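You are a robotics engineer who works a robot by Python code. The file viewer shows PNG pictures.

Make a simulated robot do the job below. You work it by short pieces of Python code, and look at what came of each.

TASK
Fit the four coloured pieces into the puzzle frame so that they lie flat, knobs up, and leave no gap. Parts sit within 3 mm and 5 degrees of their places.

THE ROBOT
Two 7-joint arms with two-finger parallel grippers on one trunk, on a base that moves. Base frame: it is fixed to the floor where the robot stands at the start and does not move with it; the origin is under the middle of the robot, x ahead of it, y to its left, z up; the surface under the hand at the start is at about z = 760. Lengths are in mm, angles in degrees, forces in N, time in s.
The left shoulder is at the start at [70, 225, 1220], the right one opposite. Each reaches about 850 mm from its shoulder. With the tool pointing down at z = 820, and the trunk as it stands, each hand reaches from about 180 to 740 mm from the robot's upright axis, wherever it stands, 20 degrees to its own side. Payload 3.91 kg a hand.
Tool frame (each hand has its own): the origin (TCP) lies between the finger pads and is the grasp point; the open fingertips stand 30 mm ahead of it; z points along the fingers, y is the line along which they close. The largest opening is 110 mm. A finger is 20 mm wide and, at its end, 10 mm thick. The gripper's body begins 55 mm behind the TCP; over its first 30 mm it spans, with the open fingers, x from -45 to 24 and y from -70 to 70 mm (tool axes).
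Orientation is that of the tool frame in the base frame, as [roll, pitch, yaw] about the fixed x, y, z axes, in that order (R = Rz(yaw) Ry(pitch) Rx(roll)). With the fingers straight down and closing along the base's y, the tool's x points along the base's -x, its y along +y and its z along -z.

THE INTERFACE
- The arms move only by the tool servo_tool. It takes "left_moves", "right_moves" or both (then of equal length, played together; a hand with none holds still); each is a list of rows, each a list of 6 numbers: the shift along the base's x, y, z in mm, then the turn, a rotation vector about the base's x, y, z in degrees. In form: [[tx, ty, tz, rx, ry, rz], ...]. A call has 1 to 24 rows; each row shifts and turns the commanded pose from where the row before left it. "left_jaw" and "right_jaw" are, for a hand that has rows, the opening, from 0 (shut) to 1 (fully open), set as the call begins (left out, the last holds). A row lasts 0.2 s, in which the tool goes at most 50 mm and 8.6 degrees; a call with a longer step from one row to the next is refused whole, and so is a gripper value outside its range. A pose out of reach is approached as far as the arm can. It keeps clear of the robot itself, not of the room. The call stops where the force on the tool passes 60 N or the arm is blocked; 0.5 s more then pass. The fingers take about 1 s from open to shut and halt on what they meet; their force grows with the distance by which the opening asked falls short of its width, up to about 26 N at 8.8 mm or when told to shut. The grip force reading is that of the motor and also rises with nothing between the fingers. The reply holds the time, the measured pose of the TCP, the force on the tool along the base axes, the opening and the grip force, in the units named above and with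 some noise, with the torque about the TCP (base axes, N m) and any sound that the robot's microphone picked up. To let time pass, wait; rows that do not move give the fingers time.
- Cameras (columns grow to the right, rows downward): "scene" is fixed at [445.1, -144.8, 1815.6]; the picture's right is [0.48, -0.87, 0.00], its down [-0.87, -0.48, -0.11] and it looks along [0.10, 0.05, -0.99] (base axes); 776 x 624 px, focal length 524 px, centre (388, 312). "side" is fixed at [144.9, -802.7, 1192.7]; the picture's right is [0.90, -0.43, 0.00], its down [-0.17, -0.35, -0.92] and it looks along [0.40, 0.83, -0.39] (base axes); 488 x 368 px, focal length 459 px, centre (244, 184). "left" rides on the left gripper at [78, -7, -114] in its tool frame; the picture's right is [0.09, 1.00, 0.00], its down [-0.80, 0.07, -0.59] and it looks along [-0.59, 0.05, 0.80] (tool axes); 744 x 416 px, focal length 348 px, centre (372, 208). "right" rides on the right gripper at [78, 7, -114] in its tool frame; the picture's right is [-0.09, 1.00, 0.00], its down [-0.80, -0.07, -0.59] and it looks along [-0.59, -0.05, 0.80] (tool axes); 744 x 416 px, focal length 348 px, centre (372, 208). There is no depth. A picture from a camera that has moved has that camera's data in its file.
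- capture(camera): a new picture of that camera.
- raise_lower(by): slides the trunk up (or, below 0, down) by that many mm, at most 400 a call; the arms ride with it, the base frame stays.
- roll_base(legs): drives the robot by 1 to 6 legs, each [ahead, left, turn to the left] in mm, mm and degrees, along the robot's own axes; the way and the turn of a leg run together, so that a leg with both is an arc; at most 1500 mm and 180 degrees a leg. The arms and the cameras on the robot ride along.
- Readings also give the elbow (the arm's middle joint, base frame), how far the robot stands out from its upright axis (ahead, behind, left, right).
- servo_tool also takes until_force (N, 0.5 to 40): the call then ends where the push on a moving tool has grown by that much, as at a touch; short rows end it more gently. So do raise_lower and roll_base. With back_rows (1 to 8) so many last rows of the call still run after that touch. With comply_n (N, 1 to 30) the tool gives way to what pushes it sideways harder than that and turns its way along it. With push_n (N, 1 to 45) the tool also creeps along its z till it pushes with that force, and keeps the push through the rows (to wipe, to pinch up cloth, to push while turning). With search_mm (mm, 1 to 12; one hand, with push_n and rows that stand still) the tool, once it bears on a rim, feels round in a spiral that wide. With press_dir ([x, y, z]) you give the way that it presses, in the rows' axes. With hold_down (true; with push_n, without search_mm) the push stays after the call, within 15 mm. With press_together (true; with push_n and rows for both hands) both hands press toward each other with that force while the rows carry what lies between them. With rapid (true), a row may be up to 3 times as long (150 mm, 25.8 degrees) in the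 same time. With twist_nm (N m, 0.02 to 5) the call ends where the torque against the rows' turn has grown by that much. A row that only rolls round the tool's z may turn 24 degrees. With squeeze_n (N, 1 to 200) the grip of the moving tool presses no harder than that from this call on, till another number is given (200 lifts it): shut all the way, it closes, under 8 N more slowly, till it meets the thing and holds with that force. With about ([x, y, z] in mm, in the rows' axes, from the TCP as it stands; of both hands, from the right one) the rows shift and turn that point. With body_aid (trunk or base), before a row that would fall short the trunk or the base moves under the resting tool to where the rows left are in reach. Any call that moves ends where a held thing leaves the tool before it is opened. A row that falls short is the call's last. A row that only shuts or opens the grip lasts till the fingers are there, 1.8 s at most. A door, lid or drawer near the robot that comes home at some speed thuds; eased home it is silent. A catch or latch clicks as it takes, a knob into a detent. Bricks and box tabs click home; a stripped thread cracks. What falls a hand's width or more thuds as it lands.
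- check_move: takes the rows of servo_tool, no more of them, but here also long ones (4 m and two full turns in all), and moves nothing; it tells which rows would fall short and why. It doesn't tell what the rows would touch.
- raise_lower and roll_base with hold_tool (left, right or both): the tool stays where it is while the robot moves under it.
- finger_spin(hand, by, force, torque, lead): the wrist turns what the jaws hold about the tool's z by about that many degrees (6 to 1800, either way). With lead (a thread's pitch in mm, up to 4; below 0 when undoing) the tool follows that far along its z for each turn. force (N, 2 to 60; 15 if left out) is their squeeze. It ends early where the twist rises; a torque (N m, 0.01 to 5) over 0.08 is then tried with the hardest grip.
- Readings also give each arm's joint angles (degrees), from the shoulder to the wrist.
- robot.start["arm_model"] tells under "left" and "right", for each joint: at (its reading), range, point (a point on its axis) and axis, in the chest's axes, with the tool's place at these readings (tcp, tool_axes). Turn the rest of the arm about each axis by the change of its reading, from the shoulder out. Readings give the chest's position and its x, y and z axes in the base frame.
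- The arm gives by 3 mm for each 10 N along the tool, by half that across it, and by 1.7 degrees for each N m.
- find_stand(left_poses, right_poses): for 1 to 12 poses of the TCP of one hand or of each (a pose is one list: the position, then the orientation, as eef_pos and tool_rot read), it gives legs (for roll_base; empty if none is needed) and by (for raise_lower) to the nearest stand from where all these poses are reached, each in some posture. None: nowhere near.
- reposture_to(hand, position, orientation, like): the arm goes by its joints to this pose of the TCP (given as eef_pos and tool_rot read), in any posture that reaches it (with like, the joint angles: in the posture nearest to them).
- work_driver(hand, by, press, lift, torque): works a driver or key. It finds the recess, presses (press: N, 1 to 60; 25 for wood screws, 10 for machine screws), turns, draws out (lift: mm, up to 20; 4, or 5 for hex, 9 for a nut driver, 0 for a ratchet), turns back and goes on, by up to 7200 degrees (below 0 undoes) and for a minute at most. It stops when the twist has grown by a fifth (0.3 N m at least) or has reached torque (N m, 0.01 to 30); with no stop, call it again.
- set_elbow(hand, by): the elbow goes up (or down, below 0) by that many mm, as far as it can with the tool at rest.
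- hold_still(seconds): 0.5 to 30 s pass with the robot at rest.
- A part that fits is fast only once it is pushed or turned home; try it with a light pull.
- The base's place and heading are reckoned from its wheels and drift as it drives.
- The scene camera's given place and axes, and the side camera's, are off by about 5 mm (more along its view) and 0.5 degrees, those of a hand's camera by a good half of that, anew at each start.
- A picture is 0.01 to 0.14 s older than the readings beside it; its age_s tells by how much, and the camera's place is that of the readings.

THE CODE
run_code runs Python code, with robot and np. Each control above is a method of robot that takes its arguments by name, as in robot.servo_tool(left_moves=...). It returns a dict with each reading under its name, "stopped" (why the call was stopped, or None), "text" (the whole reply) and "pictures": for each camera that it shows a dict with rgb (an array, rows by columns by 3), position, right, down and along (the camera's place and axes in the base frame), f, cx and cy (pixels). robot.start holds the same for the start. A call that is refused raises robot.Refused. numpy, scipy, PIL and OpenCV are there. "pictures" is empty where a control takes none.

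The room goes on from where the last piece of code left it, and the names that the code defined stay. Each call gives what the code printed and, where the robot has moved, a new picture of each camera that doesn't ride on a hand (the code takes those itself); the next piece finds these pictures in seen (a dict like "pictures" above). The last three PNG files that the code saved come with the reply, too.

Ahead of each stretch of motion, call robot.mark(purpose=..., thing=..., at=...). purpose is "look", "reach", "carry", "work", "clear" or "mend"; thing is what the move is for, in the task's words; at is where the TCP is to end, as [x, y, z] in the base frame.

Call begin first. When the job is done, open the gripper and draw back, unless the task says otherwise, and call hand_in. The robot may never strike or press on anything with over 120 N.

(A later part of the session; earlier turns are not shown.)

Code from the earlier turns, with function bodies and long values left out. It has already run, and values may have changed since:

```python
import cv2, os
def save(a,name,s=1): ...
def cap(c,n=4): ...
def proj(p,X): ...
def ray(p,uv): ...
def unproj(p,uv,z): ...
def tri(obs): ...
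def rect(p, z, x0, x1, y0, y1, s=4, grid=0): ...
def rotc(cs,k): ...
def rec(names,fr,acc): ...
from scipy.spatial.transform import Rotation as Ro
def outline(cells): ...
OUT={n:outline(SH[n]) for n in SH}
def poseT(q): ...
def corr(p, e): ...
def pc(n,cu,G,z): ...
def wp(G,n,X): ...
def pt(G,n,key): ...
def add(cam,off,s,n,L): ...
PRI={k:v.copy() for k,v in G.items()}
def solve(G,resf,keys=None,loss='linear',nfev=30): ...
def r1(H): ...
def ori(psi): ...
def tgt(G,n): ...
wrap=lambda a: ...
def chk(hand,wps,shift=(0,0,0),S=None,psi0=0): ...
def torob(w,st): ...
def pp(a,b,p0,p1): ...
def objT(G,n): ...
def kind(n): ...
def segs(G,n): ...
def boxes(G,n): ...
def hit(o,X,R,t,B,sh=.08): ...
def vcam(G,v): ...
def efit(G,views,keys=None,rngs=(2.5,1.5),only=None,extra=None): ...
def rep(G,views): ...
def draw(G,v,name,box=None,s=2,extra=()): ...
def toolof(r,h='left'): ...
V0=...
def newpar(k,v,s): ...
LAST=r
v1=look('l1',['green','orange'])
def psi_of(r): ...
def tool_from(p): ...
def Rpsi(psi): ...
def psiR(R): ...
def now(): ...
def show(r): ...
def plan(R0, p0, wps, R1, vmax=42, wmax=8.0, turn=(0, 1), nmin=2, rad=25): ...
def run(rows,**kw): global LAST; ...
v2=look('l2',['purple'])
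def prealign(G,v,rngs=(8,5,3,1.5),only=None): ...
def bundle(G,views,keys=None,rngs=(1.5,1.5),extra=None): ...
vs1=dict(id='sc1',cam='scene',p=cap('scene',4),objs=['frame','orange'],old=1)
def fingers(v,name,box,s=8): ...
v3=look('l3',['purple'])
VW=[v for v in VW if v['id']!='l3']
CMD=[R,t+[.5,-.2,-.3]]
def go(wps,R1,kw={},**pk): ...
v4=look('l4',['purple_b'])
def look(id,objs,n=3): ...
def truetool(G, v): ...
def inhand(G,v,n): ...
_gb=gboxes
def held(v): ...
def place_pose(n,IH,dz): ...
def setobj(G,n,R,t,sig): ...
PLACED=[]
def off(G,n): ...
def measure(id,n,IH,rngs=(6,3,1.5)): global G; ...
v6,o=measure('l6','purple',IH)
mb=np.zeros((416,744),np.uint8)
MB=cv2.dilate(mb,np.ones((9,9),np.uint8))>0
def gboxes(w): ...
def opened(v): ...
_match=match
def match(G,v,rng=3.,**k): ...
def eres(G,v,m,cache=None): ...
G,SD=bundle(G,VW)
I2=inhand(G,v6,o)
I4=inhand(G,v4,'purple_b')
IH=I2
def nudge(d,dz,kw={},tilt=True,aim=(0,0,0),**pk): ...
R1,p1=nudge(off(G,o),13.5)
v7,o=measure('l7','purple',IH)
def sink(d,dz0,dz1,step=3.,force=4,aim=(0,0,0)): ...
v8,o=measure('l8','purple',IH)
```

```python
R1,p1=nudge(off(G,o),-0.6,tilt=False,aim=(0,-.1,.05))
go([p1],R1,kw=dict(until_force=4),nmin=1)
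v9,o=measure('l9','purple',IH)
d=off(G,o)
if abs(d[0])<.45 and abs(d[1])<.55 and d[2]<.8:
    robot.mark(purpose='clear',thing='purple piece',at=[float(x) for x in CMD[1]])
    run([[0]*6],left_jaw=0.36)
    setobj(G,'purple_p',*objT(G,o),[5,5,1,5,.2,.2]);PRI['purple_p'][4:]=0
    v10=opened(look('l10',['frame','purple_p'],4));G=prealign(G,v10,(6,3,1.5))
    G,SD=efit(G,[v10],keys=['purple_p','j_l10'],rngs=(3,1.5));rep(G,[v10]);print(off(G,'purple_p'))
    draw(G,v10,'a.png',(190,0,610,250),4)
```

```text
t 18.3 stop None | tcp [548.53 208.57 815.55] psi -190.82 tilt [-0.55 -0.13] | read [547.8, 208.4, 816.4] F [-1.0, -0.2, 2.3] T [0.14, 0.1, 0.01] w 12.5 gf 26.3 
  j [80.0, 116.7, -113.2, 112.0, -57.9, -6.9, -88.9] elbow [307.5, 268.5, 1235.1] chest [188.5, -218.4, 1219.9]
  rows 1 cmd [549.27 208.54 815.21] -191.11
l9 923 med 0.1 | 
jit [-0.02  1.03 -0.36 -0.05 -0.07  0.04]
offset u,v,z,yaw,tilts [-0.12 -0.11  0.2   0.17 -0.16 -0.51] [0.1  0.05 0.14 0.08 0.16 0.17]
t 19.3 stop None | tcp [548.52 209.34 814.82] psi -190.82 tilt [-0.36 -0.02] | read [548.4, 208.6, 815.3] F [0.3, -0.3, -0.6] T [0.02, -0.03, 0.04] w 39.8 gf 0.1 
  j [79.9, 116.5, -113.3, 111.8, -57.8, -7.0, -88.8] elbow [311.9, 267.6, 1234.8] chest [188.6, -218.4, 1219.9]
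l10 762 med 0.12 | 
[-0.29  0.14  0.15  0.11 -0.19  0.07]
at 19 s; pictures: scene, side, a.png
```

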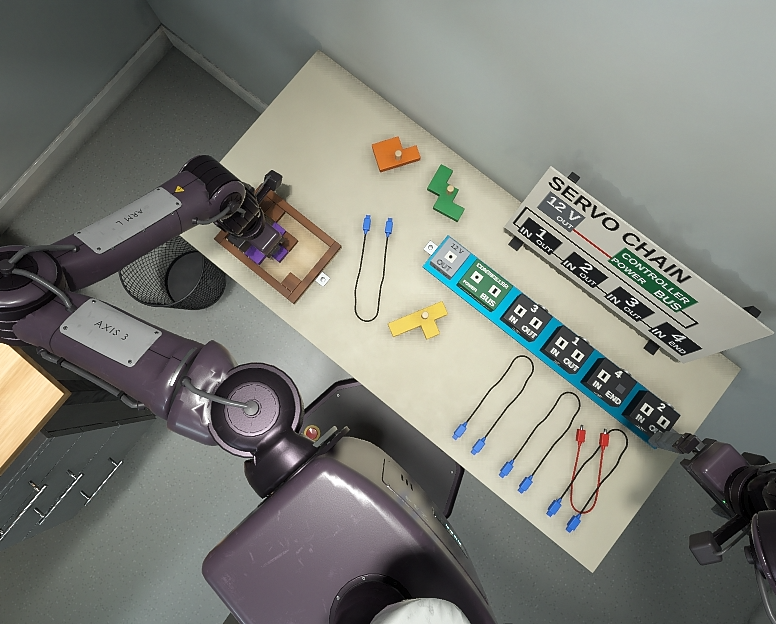

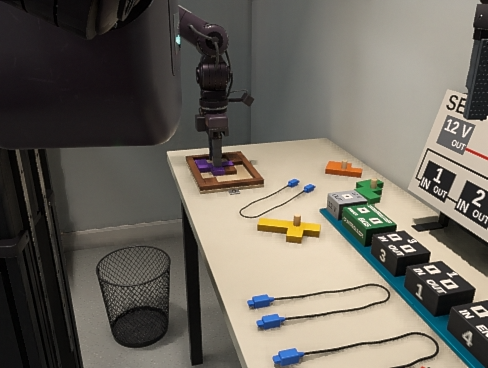

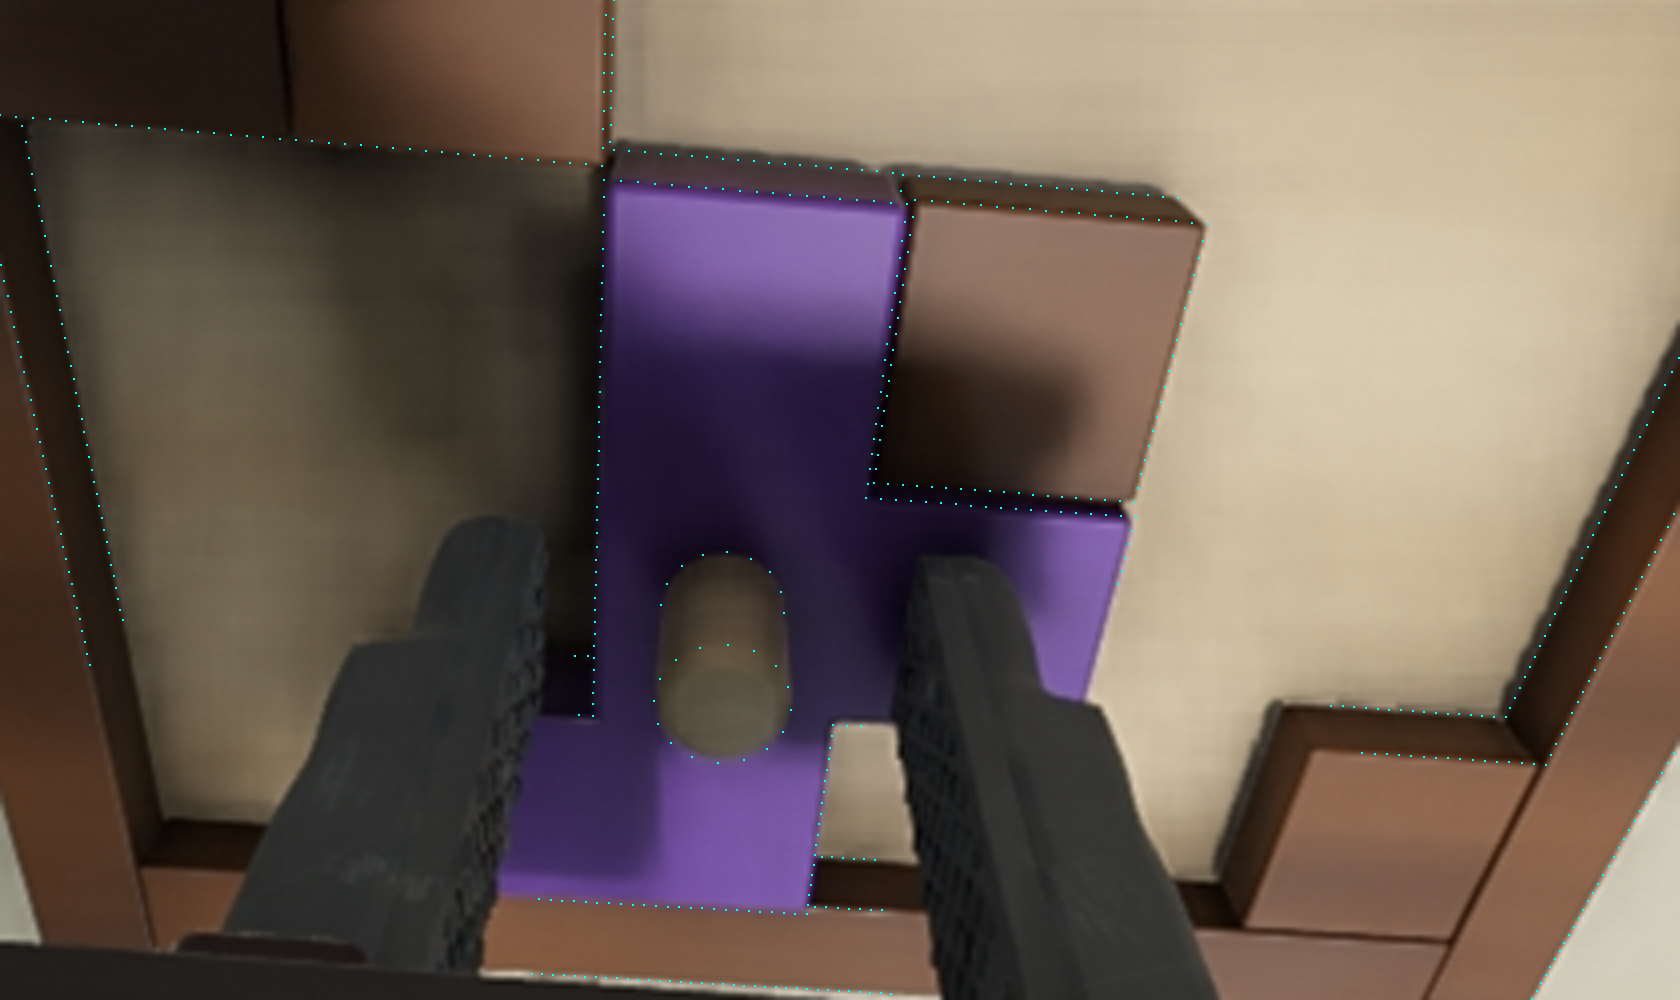

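```python
PLACED.append('purple_p')
Cs=vcam(G,V0[0]);Cd=vcam(G,V0[1]);pr=cap('right',3);Cr=corr(pr,G['e_right'])
a=rect(Cr,0,550,1000,-1400,-700,1.0,50);b=rect(Cs,0,550,1000,-1500,-1000,1.0,50);c=rect(Cs,0,850,1300,650,1300,1.0,50)
save(np.concatenate([a,b,c],1),'a.png')
save(rect(vcam(G,v1),760,760,980,-250,150,3.5,20),'b.png')
sd=cap('side',3);R,t=now()
im=cv2.resize(np.clip(255*(sd['rgb'][20:200,150:290]/255)**.6,0,255).astype(np.uint8),None,fx=7,fy=7,interpolation=cv2.INTER_CUBIC)
for x in(-45,24):
  for y in(-70,-56,56,70):
    for z in(-55,-85,-115):
        u=(proj(Cd,R@[x,y,z]+t)-[150,20])*7;cv2.circle(im,(int(u[0]),int(u[1])),3,(0,255,255) if abs(y)==56 else (255,0,0),-1)
save(im,'c.png')
```

```text
at 19 s; pictures: a.png, b.png, c.png
```

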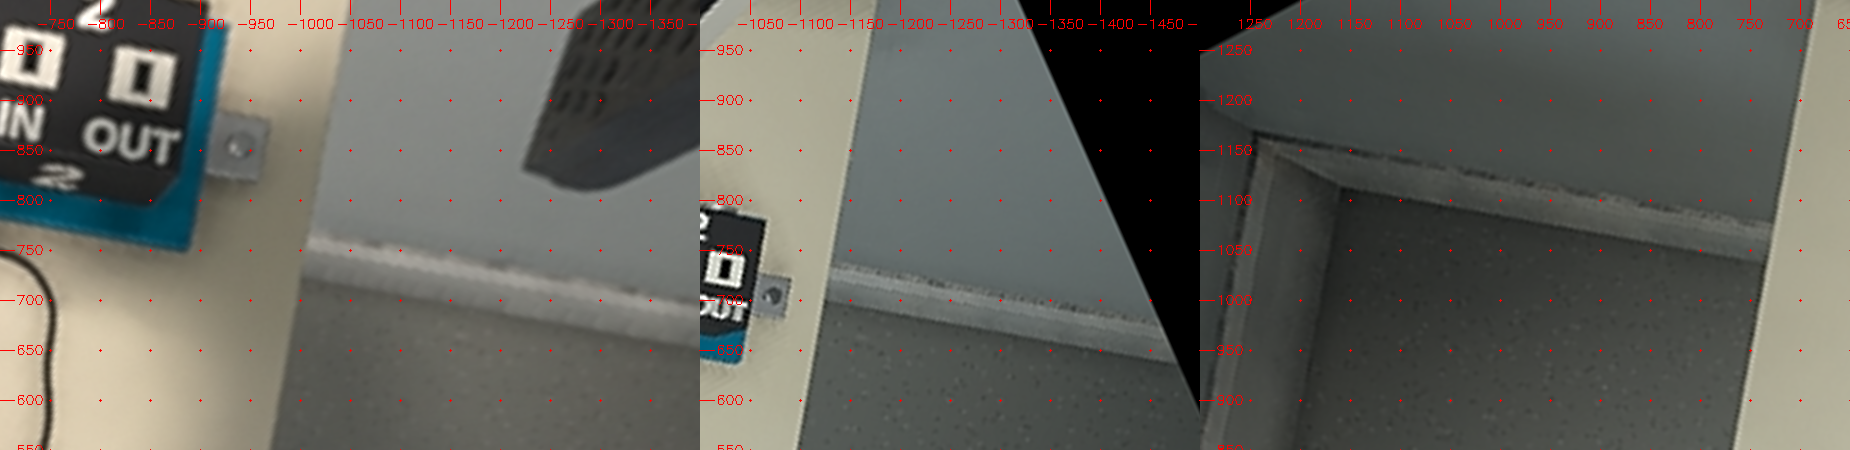

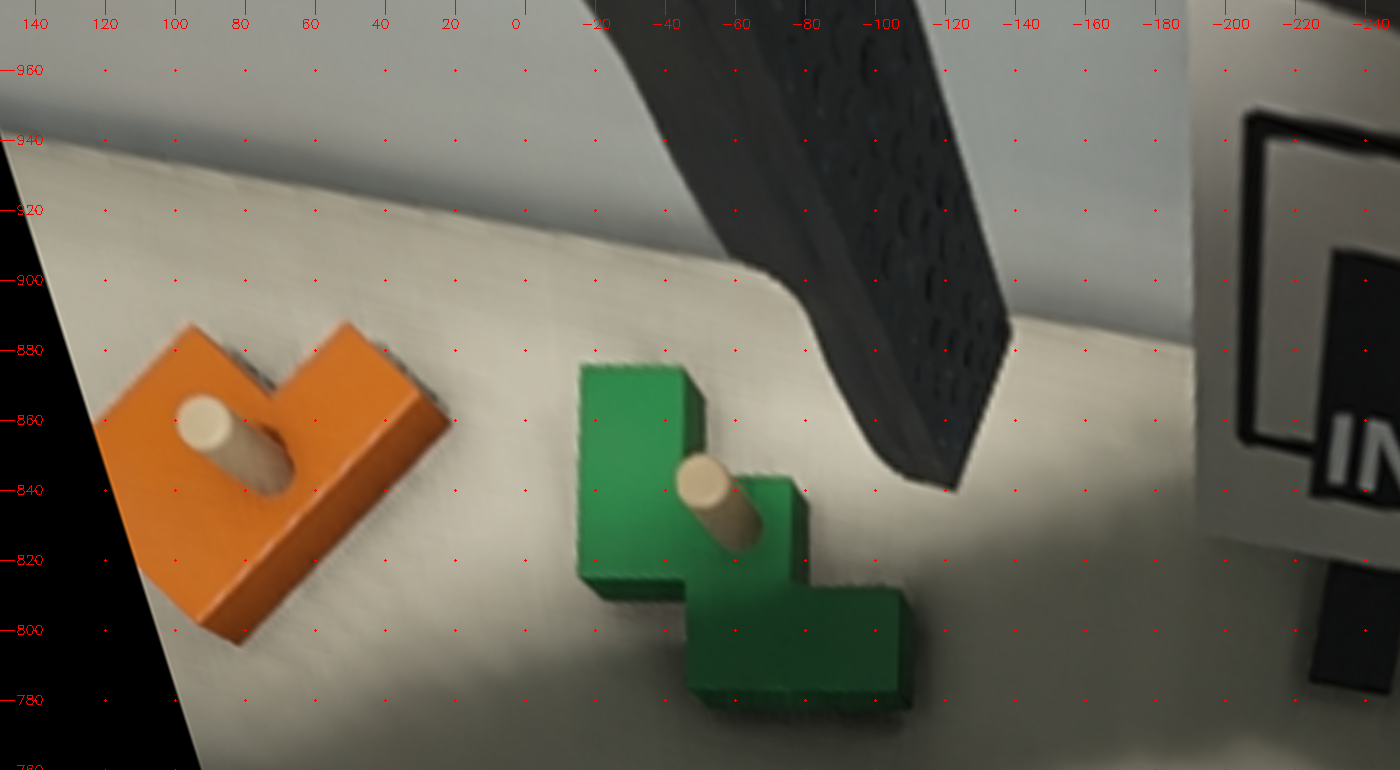

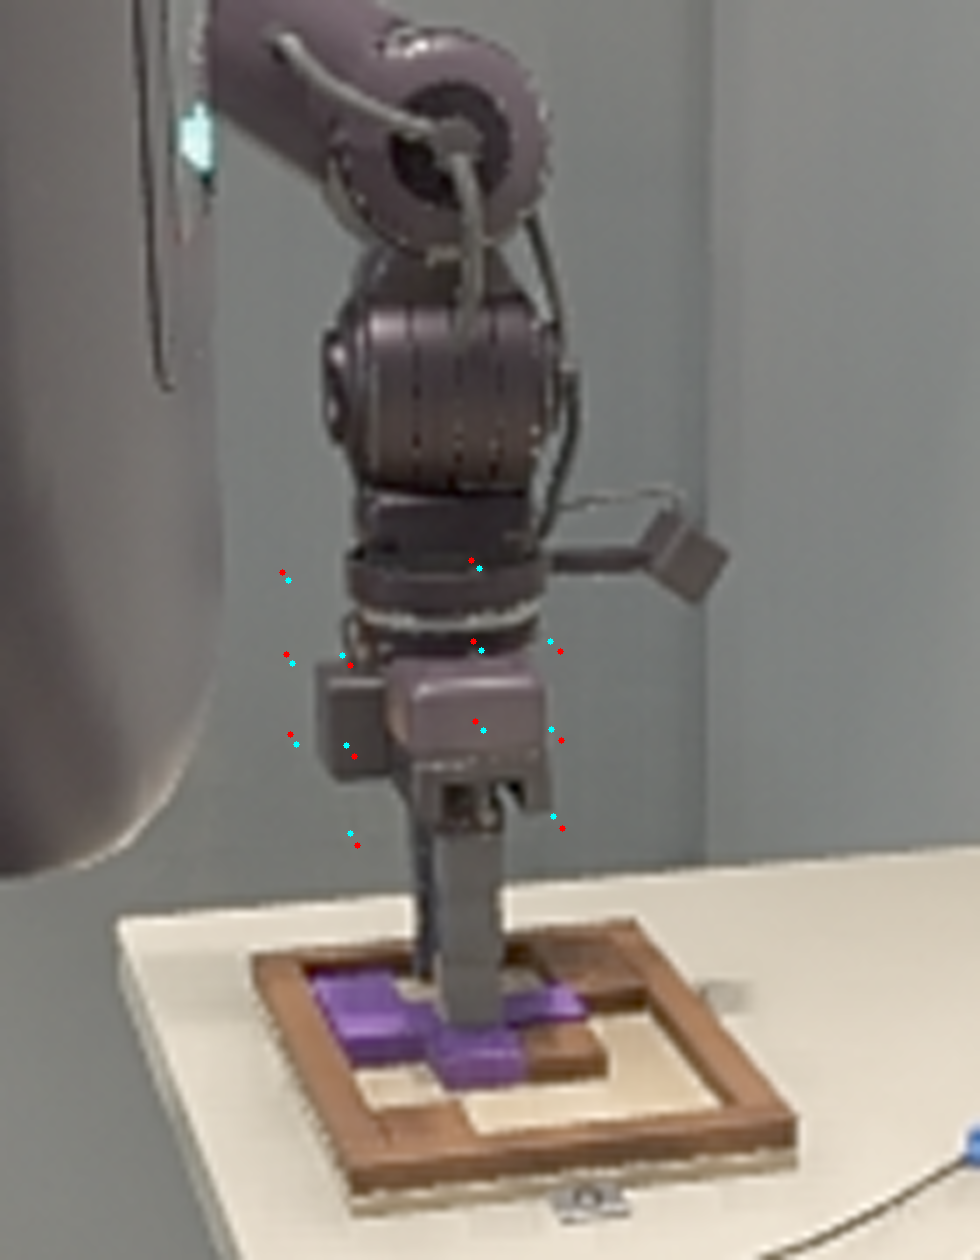

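```python
def scene_check(n):
    v=dict(id='sx',cam='scene',p=cap('scene',3),objs=[n],old=1)
    H,_=efit(G,[v],keys=[n],rngs=(2,1.5));rep(H,[v]);print(n,G[n],H[n]-G[n])
    return np.abs(H[n]-G[n]).max()<1.5 and len(eres(H,v,v['m']))>30
ok=scene_check('green')
g=G['green'][:2];c=CMD[1]
txt=chk('left',[[c[0],c[1],868,-191],[*g,860,-105],[*g,808,-105],[*g,870,-105],[538,150,870,-24.5],[538,150,815,-24.5]],S=LAST,psi0=psiR(CMD[0]));print(txt)
if ok and txt.startswith('every'):
    robot.mark(purpose='reach',thing='green piece',at=[float(g[0]),float(g[1]),808.5])
    go([[c[0],c[1],870],[*g,862],[*g,808.5]],Rpsi(-105),turn=(.06,.78),rad=22)
    v11=opened(look('l11',['green']));H=prealign(G,v11,(8,4,2,1.5));print(H['j_l11']);rep(H,[v11])
    I=inhand(H,v11,'green');print(I[1])
    draw(H,v11,'a.png',(190,0,610,250),4)
```

```text
sx 54 med 0.07 | 
green [821.78 -66.94   0.   -90.77   0.     0.  ] [-0.02  0.15  0.   -0.01  0.    0.  ]
every row is in reach
t 23.6 stop None | tcp [821.73 -66.76 809.13] psi -104.69 tilt [0.19 0.33] | read [820.9, -66.4, 809.8] F [-0.3, -0.1, -0.3] T [-0.01, -0.01, 0.05] w 39.8 gf 0.1 
  j [82.3, 46.1, -106.4, 66.8, -67.8, 3.4, 27.1] elbow [600.3, 85.0, 1185.4] chest [190.6, -220.6, 1218.4]
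  rows 16 cmd [821.78 -66.94 808.5 ] -105.0
[ 3.12  0.96  1.44  0.03 -0.8  -0.28]
l11 256 med 0.22 | 
[ 1.23 -0.26 48.99]
at 24 s; pictures: scene, side, a.png
```

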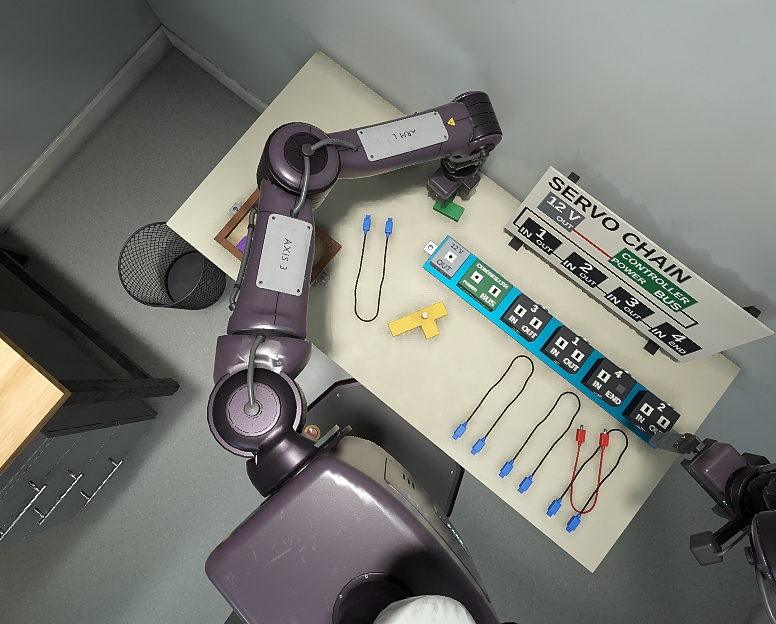

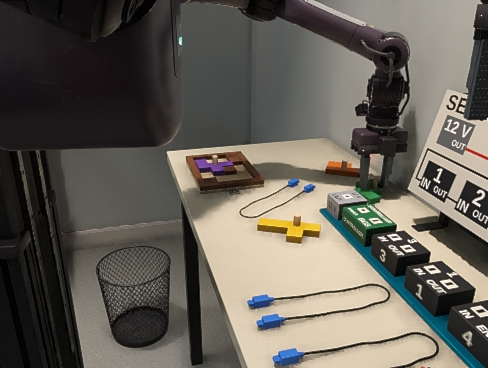

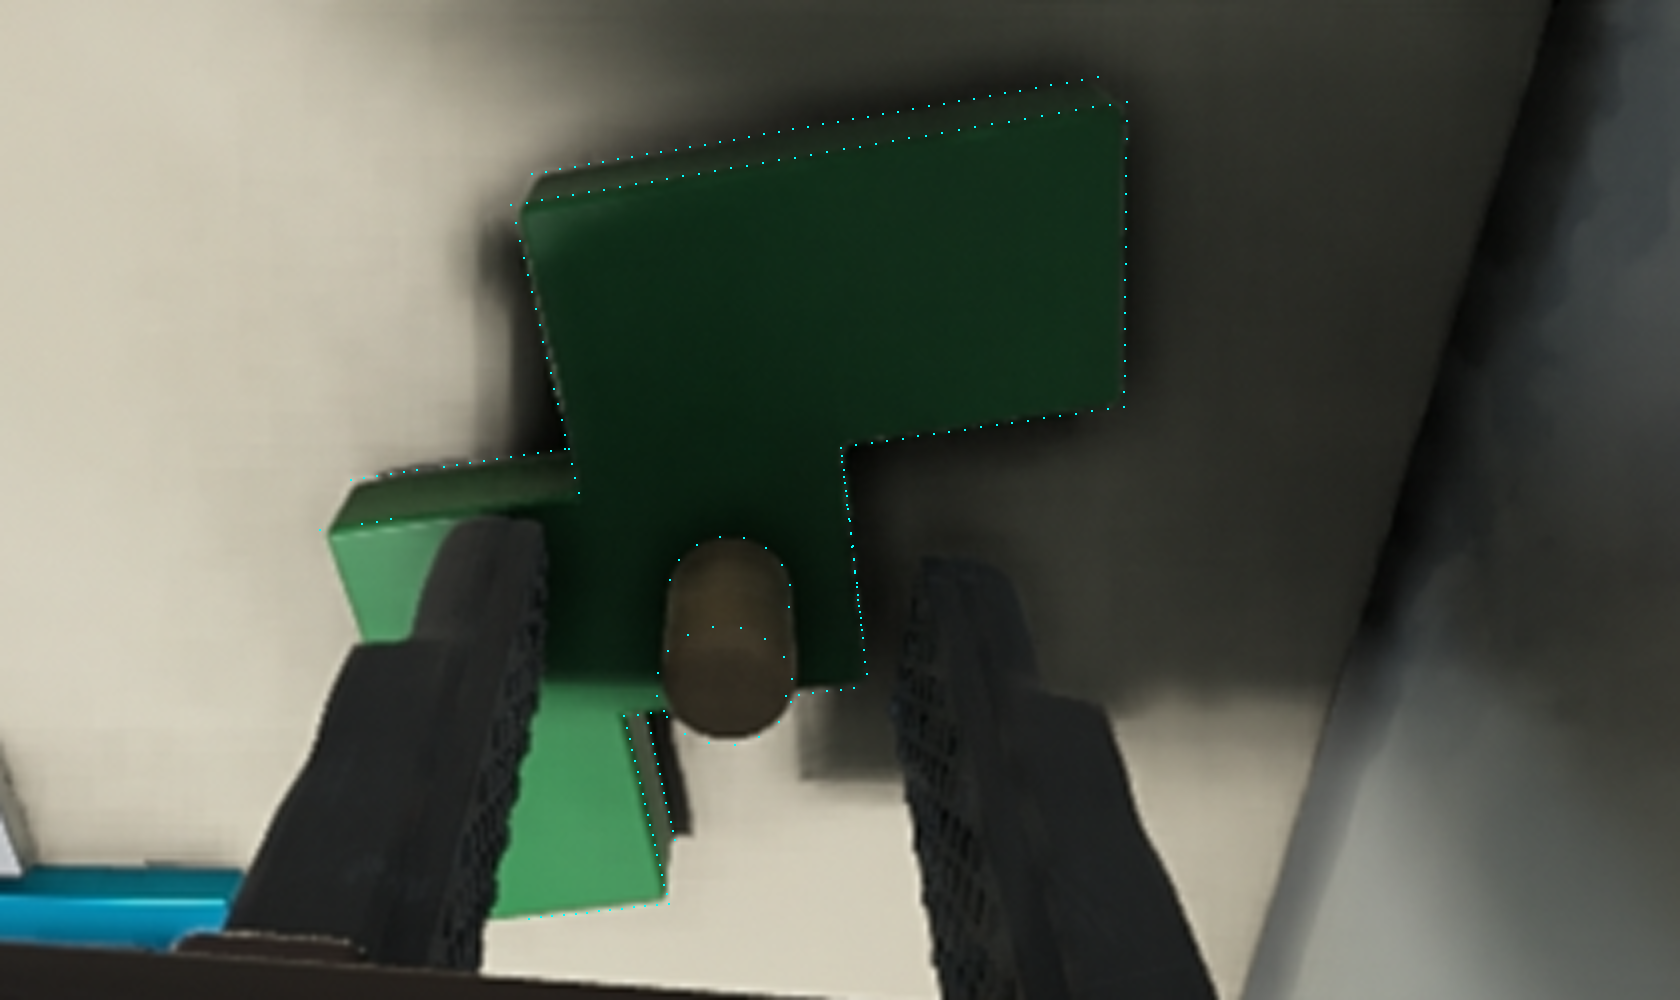

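```python
def grip(id,n,I):
    global G
    run([[0]*6],left_jaw=0.)
    o=n+'_'+id;v=held(look(id,[o],4));R,t=truetool(G,v)
    setobj(G,o,R@I[0],t+R@I[1],[5,5,.5,5,.2,.2])
    G,SD=efit(G,[v],keys=[o],rngs=(7,4,2,1.5));rep(G,[v])
    IH=inhand(G,v,o);print('in hand',IH[1],Ro.from_matrix(IH[0]).as_euler('xyz',degrees=True))
    return v,IH,(10<LAST['left_width']<15 and np.abs(IH[1][:2]).max()<4 and len(eres(G,v,v['m']))>120)
def flat(I):
    a=np.degrees(np.arctan2(I[0][1,0],I[0][0,0]));return Ro.from_euler('xyz',[180,0,a],degrees=True).as_matrix(),I[1]
v12,IH,ok=grip('l12','green',flat(I))
if ok:
    R1,p1=place_pose('green',IH,20);print(psiR(R1),p1)
    robot.mark(purpose='carry',thing='green piece',at=[float(x) for x in p1-[0,0,20]])
    go([[*CMD[1][:2],875],[p1[0],p1[1],872],p1],R1,turn=(.15,.9),rad=22)
    v13,o=measure('l13','green',flat(IH),rngs=(8,4,2,1.5))
    draw(G,v13,'a.png',(190,0,610,250),4)
```

```text
t 24.6 stop None | tcp [821.63 -66.33 809.22] psi -104.68 tilt [0.2  0.39] | read [820.8, -65.9, 809.8] F [1.2, -0.4, 0.3] T [-0.03, -0.02, 0.04] w 12.8 gf 25.8 
  j [82.3, 46.2, -106.4, 66.8, -67.9, 3.5, 27.0] elbow [600.3, 85.0, 1185.4] chest [190.6, -220.6, 1218.4]
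l12 207 med 0.2 | 
in hand [ 0.78 -0.73 49.34] [-179.98    0.14  166.11]
-24.14339261308487 [538.58 150.73 837.51]
t 28.1 stop None | tcp [538.92 153.63 837.85] psi -24.08 tilt [-0.17  0.17] | read [538.0, 151.6, 838.1] F [0.9, 0.2, -0.7] T [0.0, 0.0, -0.01] w 12.9 gf 26.3 
  j [78.7, 116.5, -109.3, 123.0, -62.1, -11.0, 88.6] elbow [310.9, 268.6, 1237.8] chest [187.8, -217.7, 1221.6]
  rows 15 cmd [538.58 150.73 837.51] -24.14
l13 991 med 0.14 | 
jit [ 1.15  1.27  0.36 -0.08 -0.04 -0.1 ]
offset u,v,z,yaw,tilts [-3.18  1.26 20.71  0.11  0.08  0.15] [0.06 0.07 0.16 0.07 0.2  0.22]
at 28 s; pictures: scene, side, a.png
```

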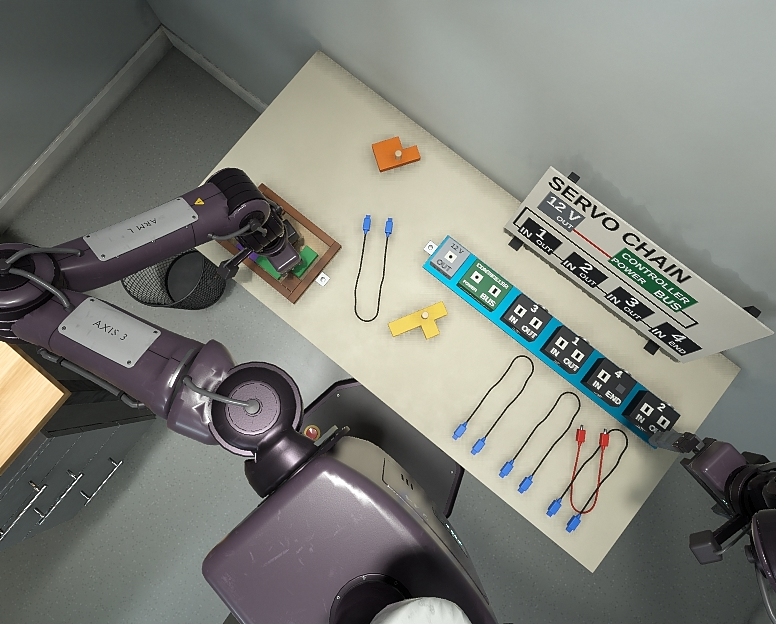

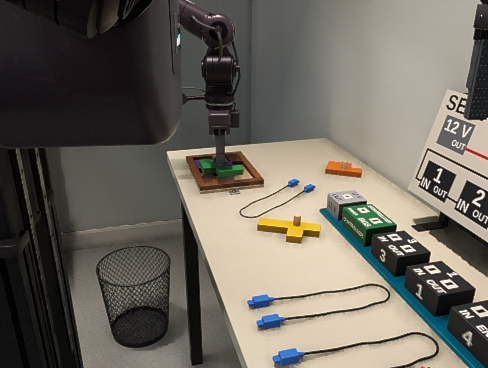

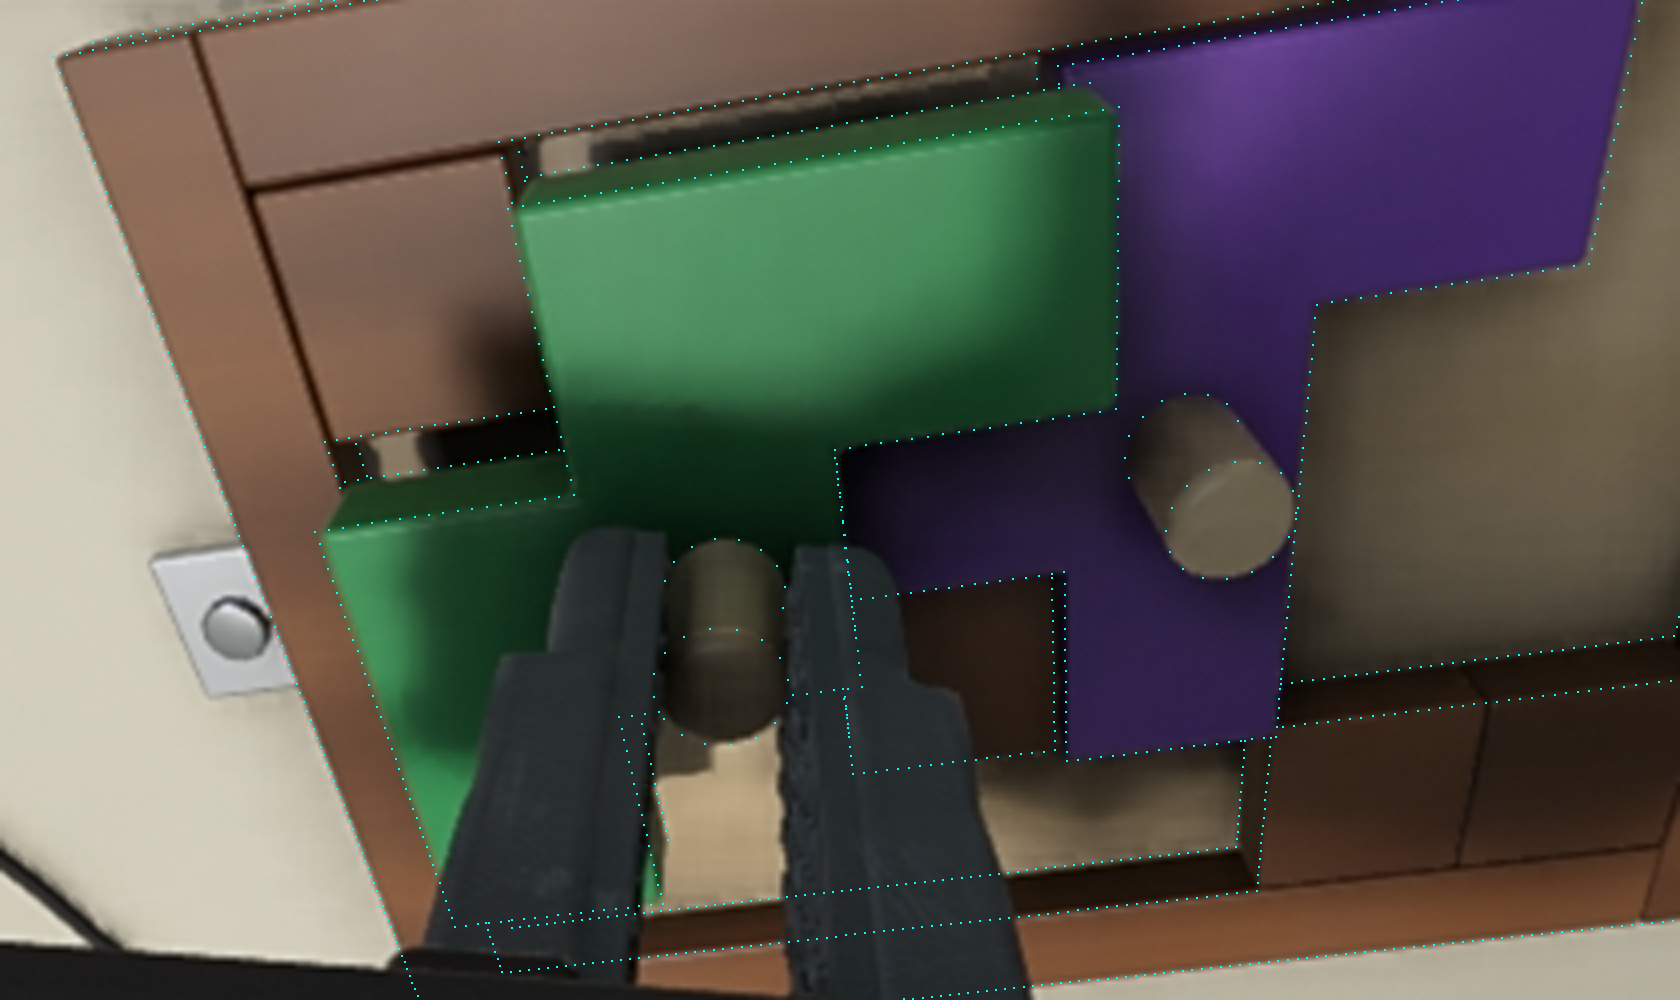

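```python
VW+= [v10,v13]
def keys_for(views):
    ks=['c','g','t','kr','kh','z0','ff','fh','fw','fg','bg','rho','odo']
    for v in views:
        for k in ['e_'+v['cam'],'j_'+v['id'],*v['objs']]:
            if k in G and k not in ks: ks.append(k)
    return ks
def onfloor(H): return np.array([(H[n][2]-H['ff'][0])/.05 for n in PLACED]+[H[n][i]/.03 for n in PLACED for i in(4,5)])
G,SD=bundle(G,VW,keys_for(VW),extra=onfloor);rep(G,VW)
for k in keys_for(VW)[:13]+['e_left','frame','yellow','orange']: print(k,G[k],SD[k])
print(off(G,'purple_p'),off(G,o))
IH=inhand(G,v13,o);print(IH[1])
R1,p1=nudge(off(G,o),16.3,tilt=False,aim=(-.8,0,0))
go([p1],R1,nmin=3)
v14,o=measure('l14','green',flat(IH))
draw(G,v14,'a.png',(190,0,610,250),4)
```

```text
sc0 331 med 0.06 | sd0 316 med 0.05 | l0 611 med 0.1 | r0 456 med 0.07 | sc1 233 med 0.05 | l1 294 med 0.1 | l2 214 med 0.16 | l3 233 med 0.12 | l4 239 med 0.19 | l6 945 med 0.13 | l10 760 med 0.12 | l13 989 med 0.13 | 
c [29.96] [0.06]
g [0.38] [0.03]
t [14.6] [0.12]
kr [6.97] [0.06]
kh [20.93] [0.18]
z0 [759.07] [1.84]
ff [8.73] [0.37]
fh [20.03] [0.37]
fw [15.3] [0.04]
fg [0.73] [0.04]
bg [0.4] [0.02]
rho [1.12 0.51] [0.13 0.28]
odo [ 1.49 -2.22 -0.29 -0.27 -0.02 -0.05] [1.18 1.17 0.7  0.11 0.09 0.11]
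e_left [ 0.58  1.31  4.93 -0.13 -0.17 -0.36] [0.46 1.1  1.5  0.06 0.08 0.09]
frame [ 516.53  290.88 -100.13] [0.58 0.6  0.11]
yellow [ 571.47 -142.75    0.   -128.9     0.      0.  ] [0.61 0.59 0.   0.17 0.   0.  ]
orange [836.98  62.06   0.   -43.81   0.     0.  ] [0.83 0.73 0.   0.26 0.   0.  ]
[-0.25  0.27  0.03  0.16 -0.01 -0.  ] [-3.14  1.39 20.63  0.16  0.16  0.13]
[ 0.   -0.49 49.71]
t 29.0 stop None | tcp [535.62 149.89 833.93] psi -24.19 tilt [-0.27  0.15] | read [535.8, 149.5, 834.4] F [0.7, -0.5, -0.3] T [0.03, -0.03, 0.01] w 12.9 gf 26.1 
  j [78.4, 116.3, -110.1, 123.2, -61.1, -11.5, 88.6] elbow [310.9, 268.6, 1237.8] chest [187.3, -217.8, 1221.5]
  rows 3 cmd [536.81 148.67 833.18] -24.3
l14 878 med 0.12 | 
jit [ 1.41  0.   -0.66 -0.03  0.05 -0.07]
offset u,v,z,yaw,tilts [-0.2  -1.61 16.96  0.01  0.3   0.24] [0.12 0.08 0.19 0.1  0.2  0.31]
at 29 s; pictures: scene, side, a.png
```

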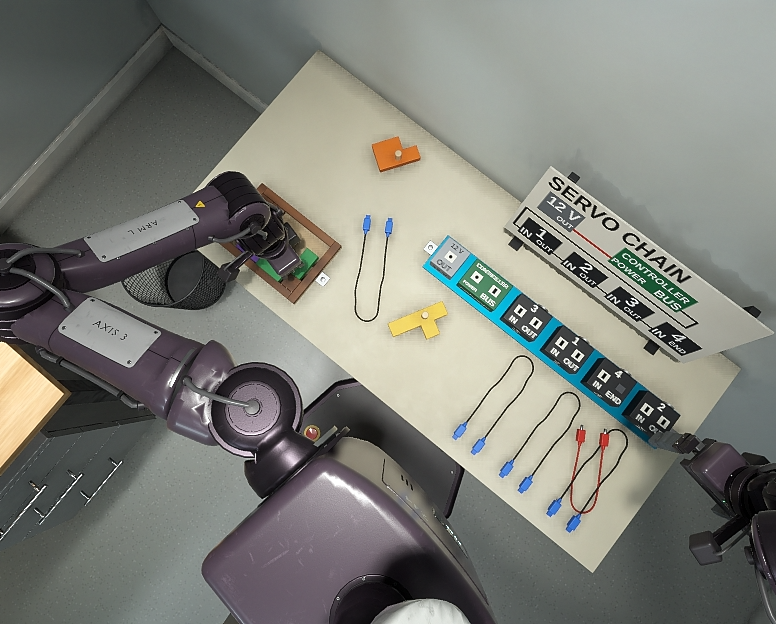

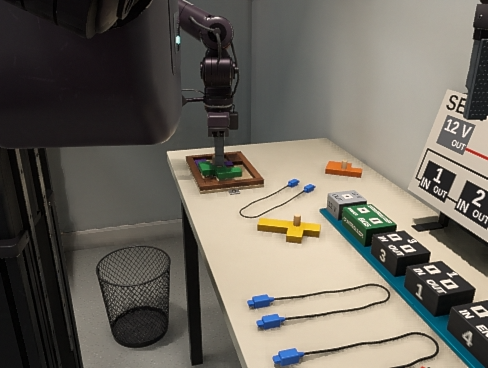

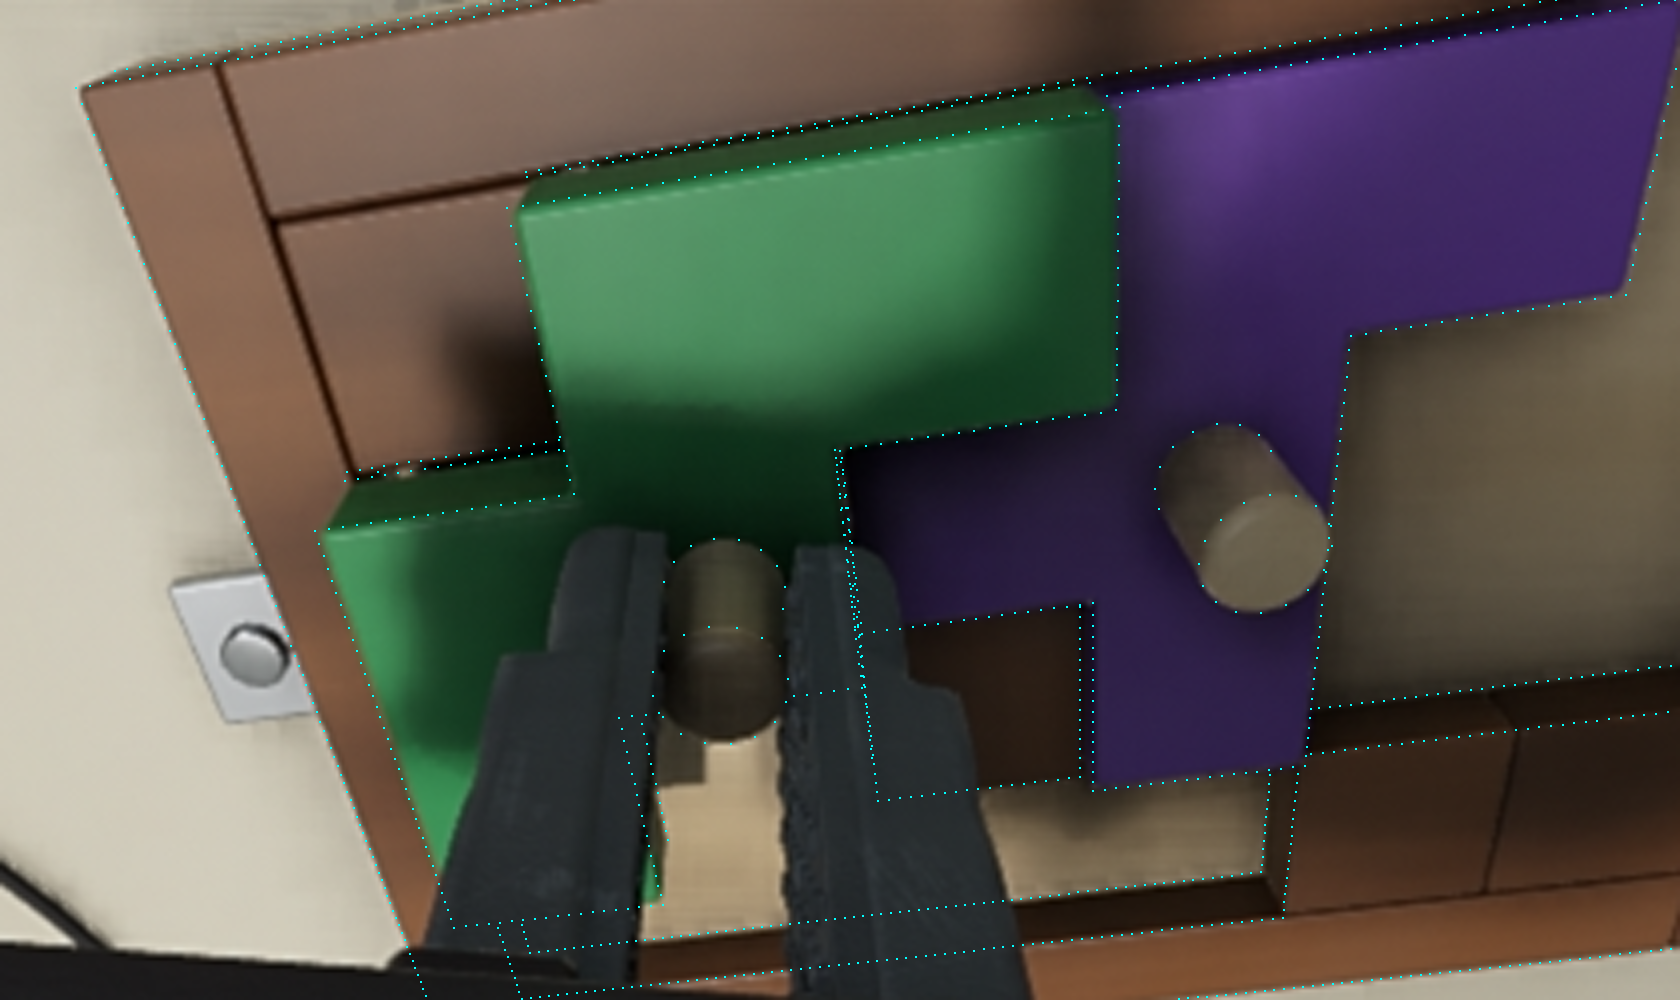

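```python
R1,p1=nudge(off(G,o),15.4,tilt=False,aim=(-.1,.1,.05))
go([p1],R1,nmin=2)
v15,o=measure('l15','green',flat(IH));d=off(G,o)
if np.abs(d[:2]-[-.1,.1]).max()<.7 and abs(d[3])<.4:
    r=sink(d,d[2]-.3,0,aim=(-.1,.2,.05))
    v16,o=measure('l16','green',flat(IH))
    draw(G,v16,'a.png',(190,0,610,250),4)
```

```text
t 30.0 stop None | tcp [537.86 148.23 830.8 ] psi -24.02 tilt [-0.26  0.17] | read [536.4, 148.4, 832.3] F [0.2, 0.4, -0.2] T [-0.02, 0.01, 0.01] w 12.9 gf 25.7 
  j [78.4, 115.6, -110.5, 122.9, -60.7, -11.6, 88.9] elbow [312.4, 269.6, 1236.8] chest [187.4, -217.8, 1221.5]
  rows 2 cmd [538.47 148.28 831.61] -24.26
l15 992 med 0.13 | 
jit [ 2.04 -0.08 -1.52 -0.04 -0.01  0.  ]
offset u,v,z,yaw,tilts [ 0.43  0.29 14.58  0.14  0.19  0.22] [0.05 0.07 0.16 0.06 0.2  0.21]
t 31.7 stop None | tcp [537.62 149.48 816.26] psi -24.03 tilt [-0.23  0.18] | read [537.7, 149.6, 817.4] F [-0.9, -0.1, 1.8] T [-0.01, 0.07, 0.02] w 12.9 gf 26.2 
  j [77.6, 113.8, -112.9, 121.1, -57.4, -12.3, 88.4] elbow [323.1, 269.3, 1234.5] chest [187.4, -217.9, 1221.6]
l16 962 med 0.13 | 
jit [ 1.43  0.44 -1.02 -0.05 -0.02 -0.01]
offset u,v,z,yaw,tilts [-0.06  0.29 -0.08  0.07 -0.07 -0.06] [0.16 0.12 0.29 0.12 0.25 0.34]
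at 32 s; pictures: scene, side, a.png
```

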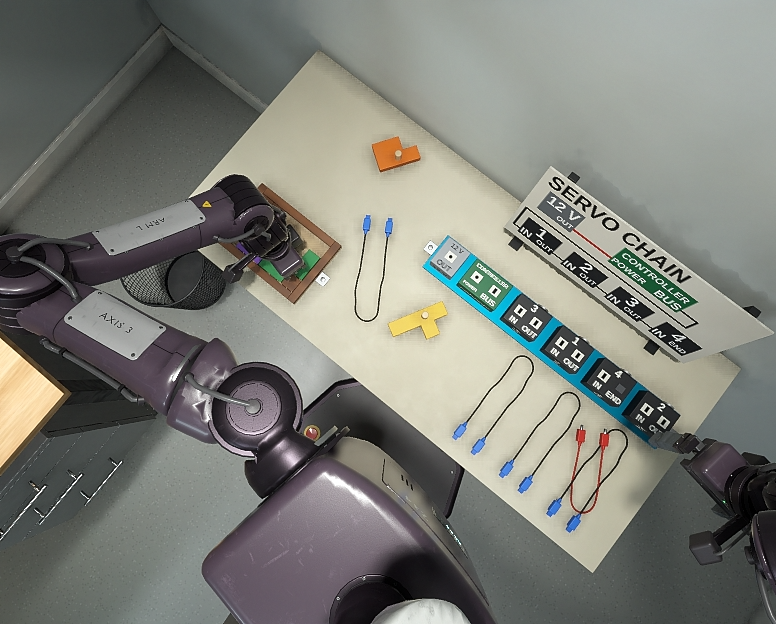

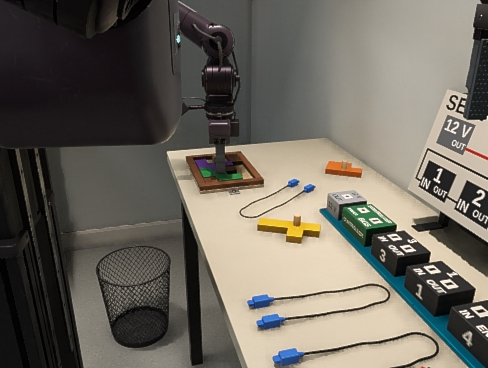

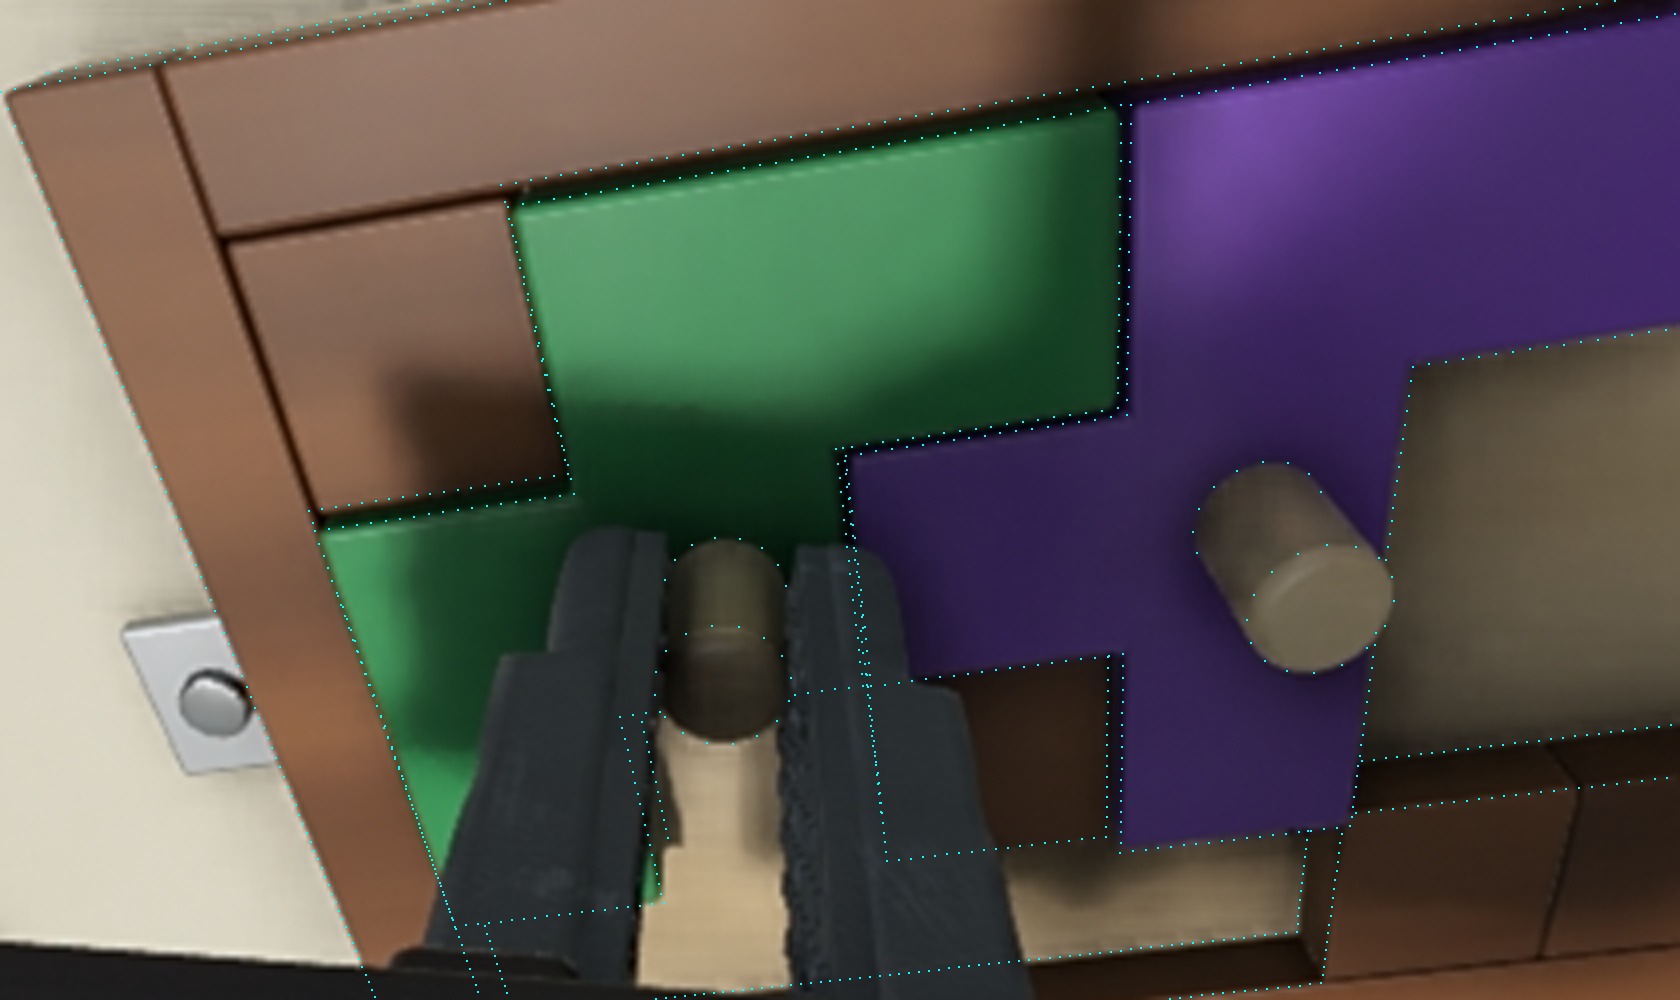

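```python
def release(id,n,o):
    global G
    robot.mark(purpose='clear',thing=n+' piece',at=[float(x) for x in CMD[1]])
    run([[0]*6],left_jaw=0.36)
    q=n+'_p';setobj(G,q,*objT(G,o),[5,5,.05,5,.03,.03]);PRI[q][4:]=0;PRI[q][2]=G['ff'][0]
    PLACED.append(q)
    v=opened(look(id,['frame',*PLACED],4));G=prealign(G,v,(6,3,1.5))
    G,SD=efit(G,[v],keys=[q,'j_'+id],rngs=(2,1.5));rep(G,[v]);print(q,off(G,q));return v
v17=release('l17','green',o)
draw(G,v17,'b.png',(190,0,610,250),3)
ok=scene_check('yellow')
g=G['yellow'][:2];c=CMD[1]
txt=chk('left',[[c[0],c[1],868,-24],[*g,860,-85],[*g,808,-85],[*g,870,-85],[597,139,870,-146],[597,139,815,-146]],S=LAST,psi0=psiR(CMD[0]));print(txt)
if ok and txt.startswith('every'):
    robot.mark(purpose='reach',thing='yellow piece',at=[float(g[0]),float(g[1]),808.])
    go([[c[0],c[1],868],[*g,858],[*g,808.]],Rpsi(-85),turn=(.1,.85),rad=22)
    v18=opened(look('l18',['yellow']));H=prealign(G,v18,(8,4,2,1.5));print(H['j_l18']);rep(H,[v18])
    I=inhand(H,v18,'yellow');print(I[1])
    draw(H,v18,'a.png',(190,0,610,250),3)
```

```text
t 33.3 stop None | tcp [538.69 148.96 816.92] psi -24.02 tilt [-0.19  0.2 ] | read [538.6, 149.0, 816.7] F [0.4, 0.0, -0.2] T [-0.03, 0.01, 0.0] w 39.7 gf 0.0 
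  j [77.6, 113.5, -113.0, 121.2, -57.4, -12.4, 88.6] elbow [326.9, 266.9, 1237.2] chest [187.3, -217.8, 1221.5]
l17 789 med 0.13 | 
green_p [ 0.07  0.31  0.01  0.21  0.   -0.  ]
sx 74 med 0.19 | 
yellow [ 571.47 -142.75    0.   -128.9     0.      0.  ] [ 1.18 -0.21  0.    0.04  0.    0.  ]
every row is in reach
t 36.2 stop None | tcp [ 570.36 -143.47  807.62] psi -84.75 tilt [-0.02  0.42] | read [571.2, -142.7, 808.9] F [-0.1, 0.2, -0.2] T [-0.01, -0.01, -0.01] w 39.7 gf 0.1 
  j [78.5, 54.5, -108.8, 120.7, -68.5, -19.6, 88.5] elbow [579.5, 124.8, 1174.1] chest [188.7, -220.2, 1218.8]
  rows 12 cmd [ 571.47 -142.75  808.  ] -85.0
[ 0.85 -1.74 -0.15 -0.24 -0.06  0.11]
l18 228 med 0.08 | 
[-0.29  0.89 47.94]
at 36 s; pictures: scene, side, b.png, a.png
```

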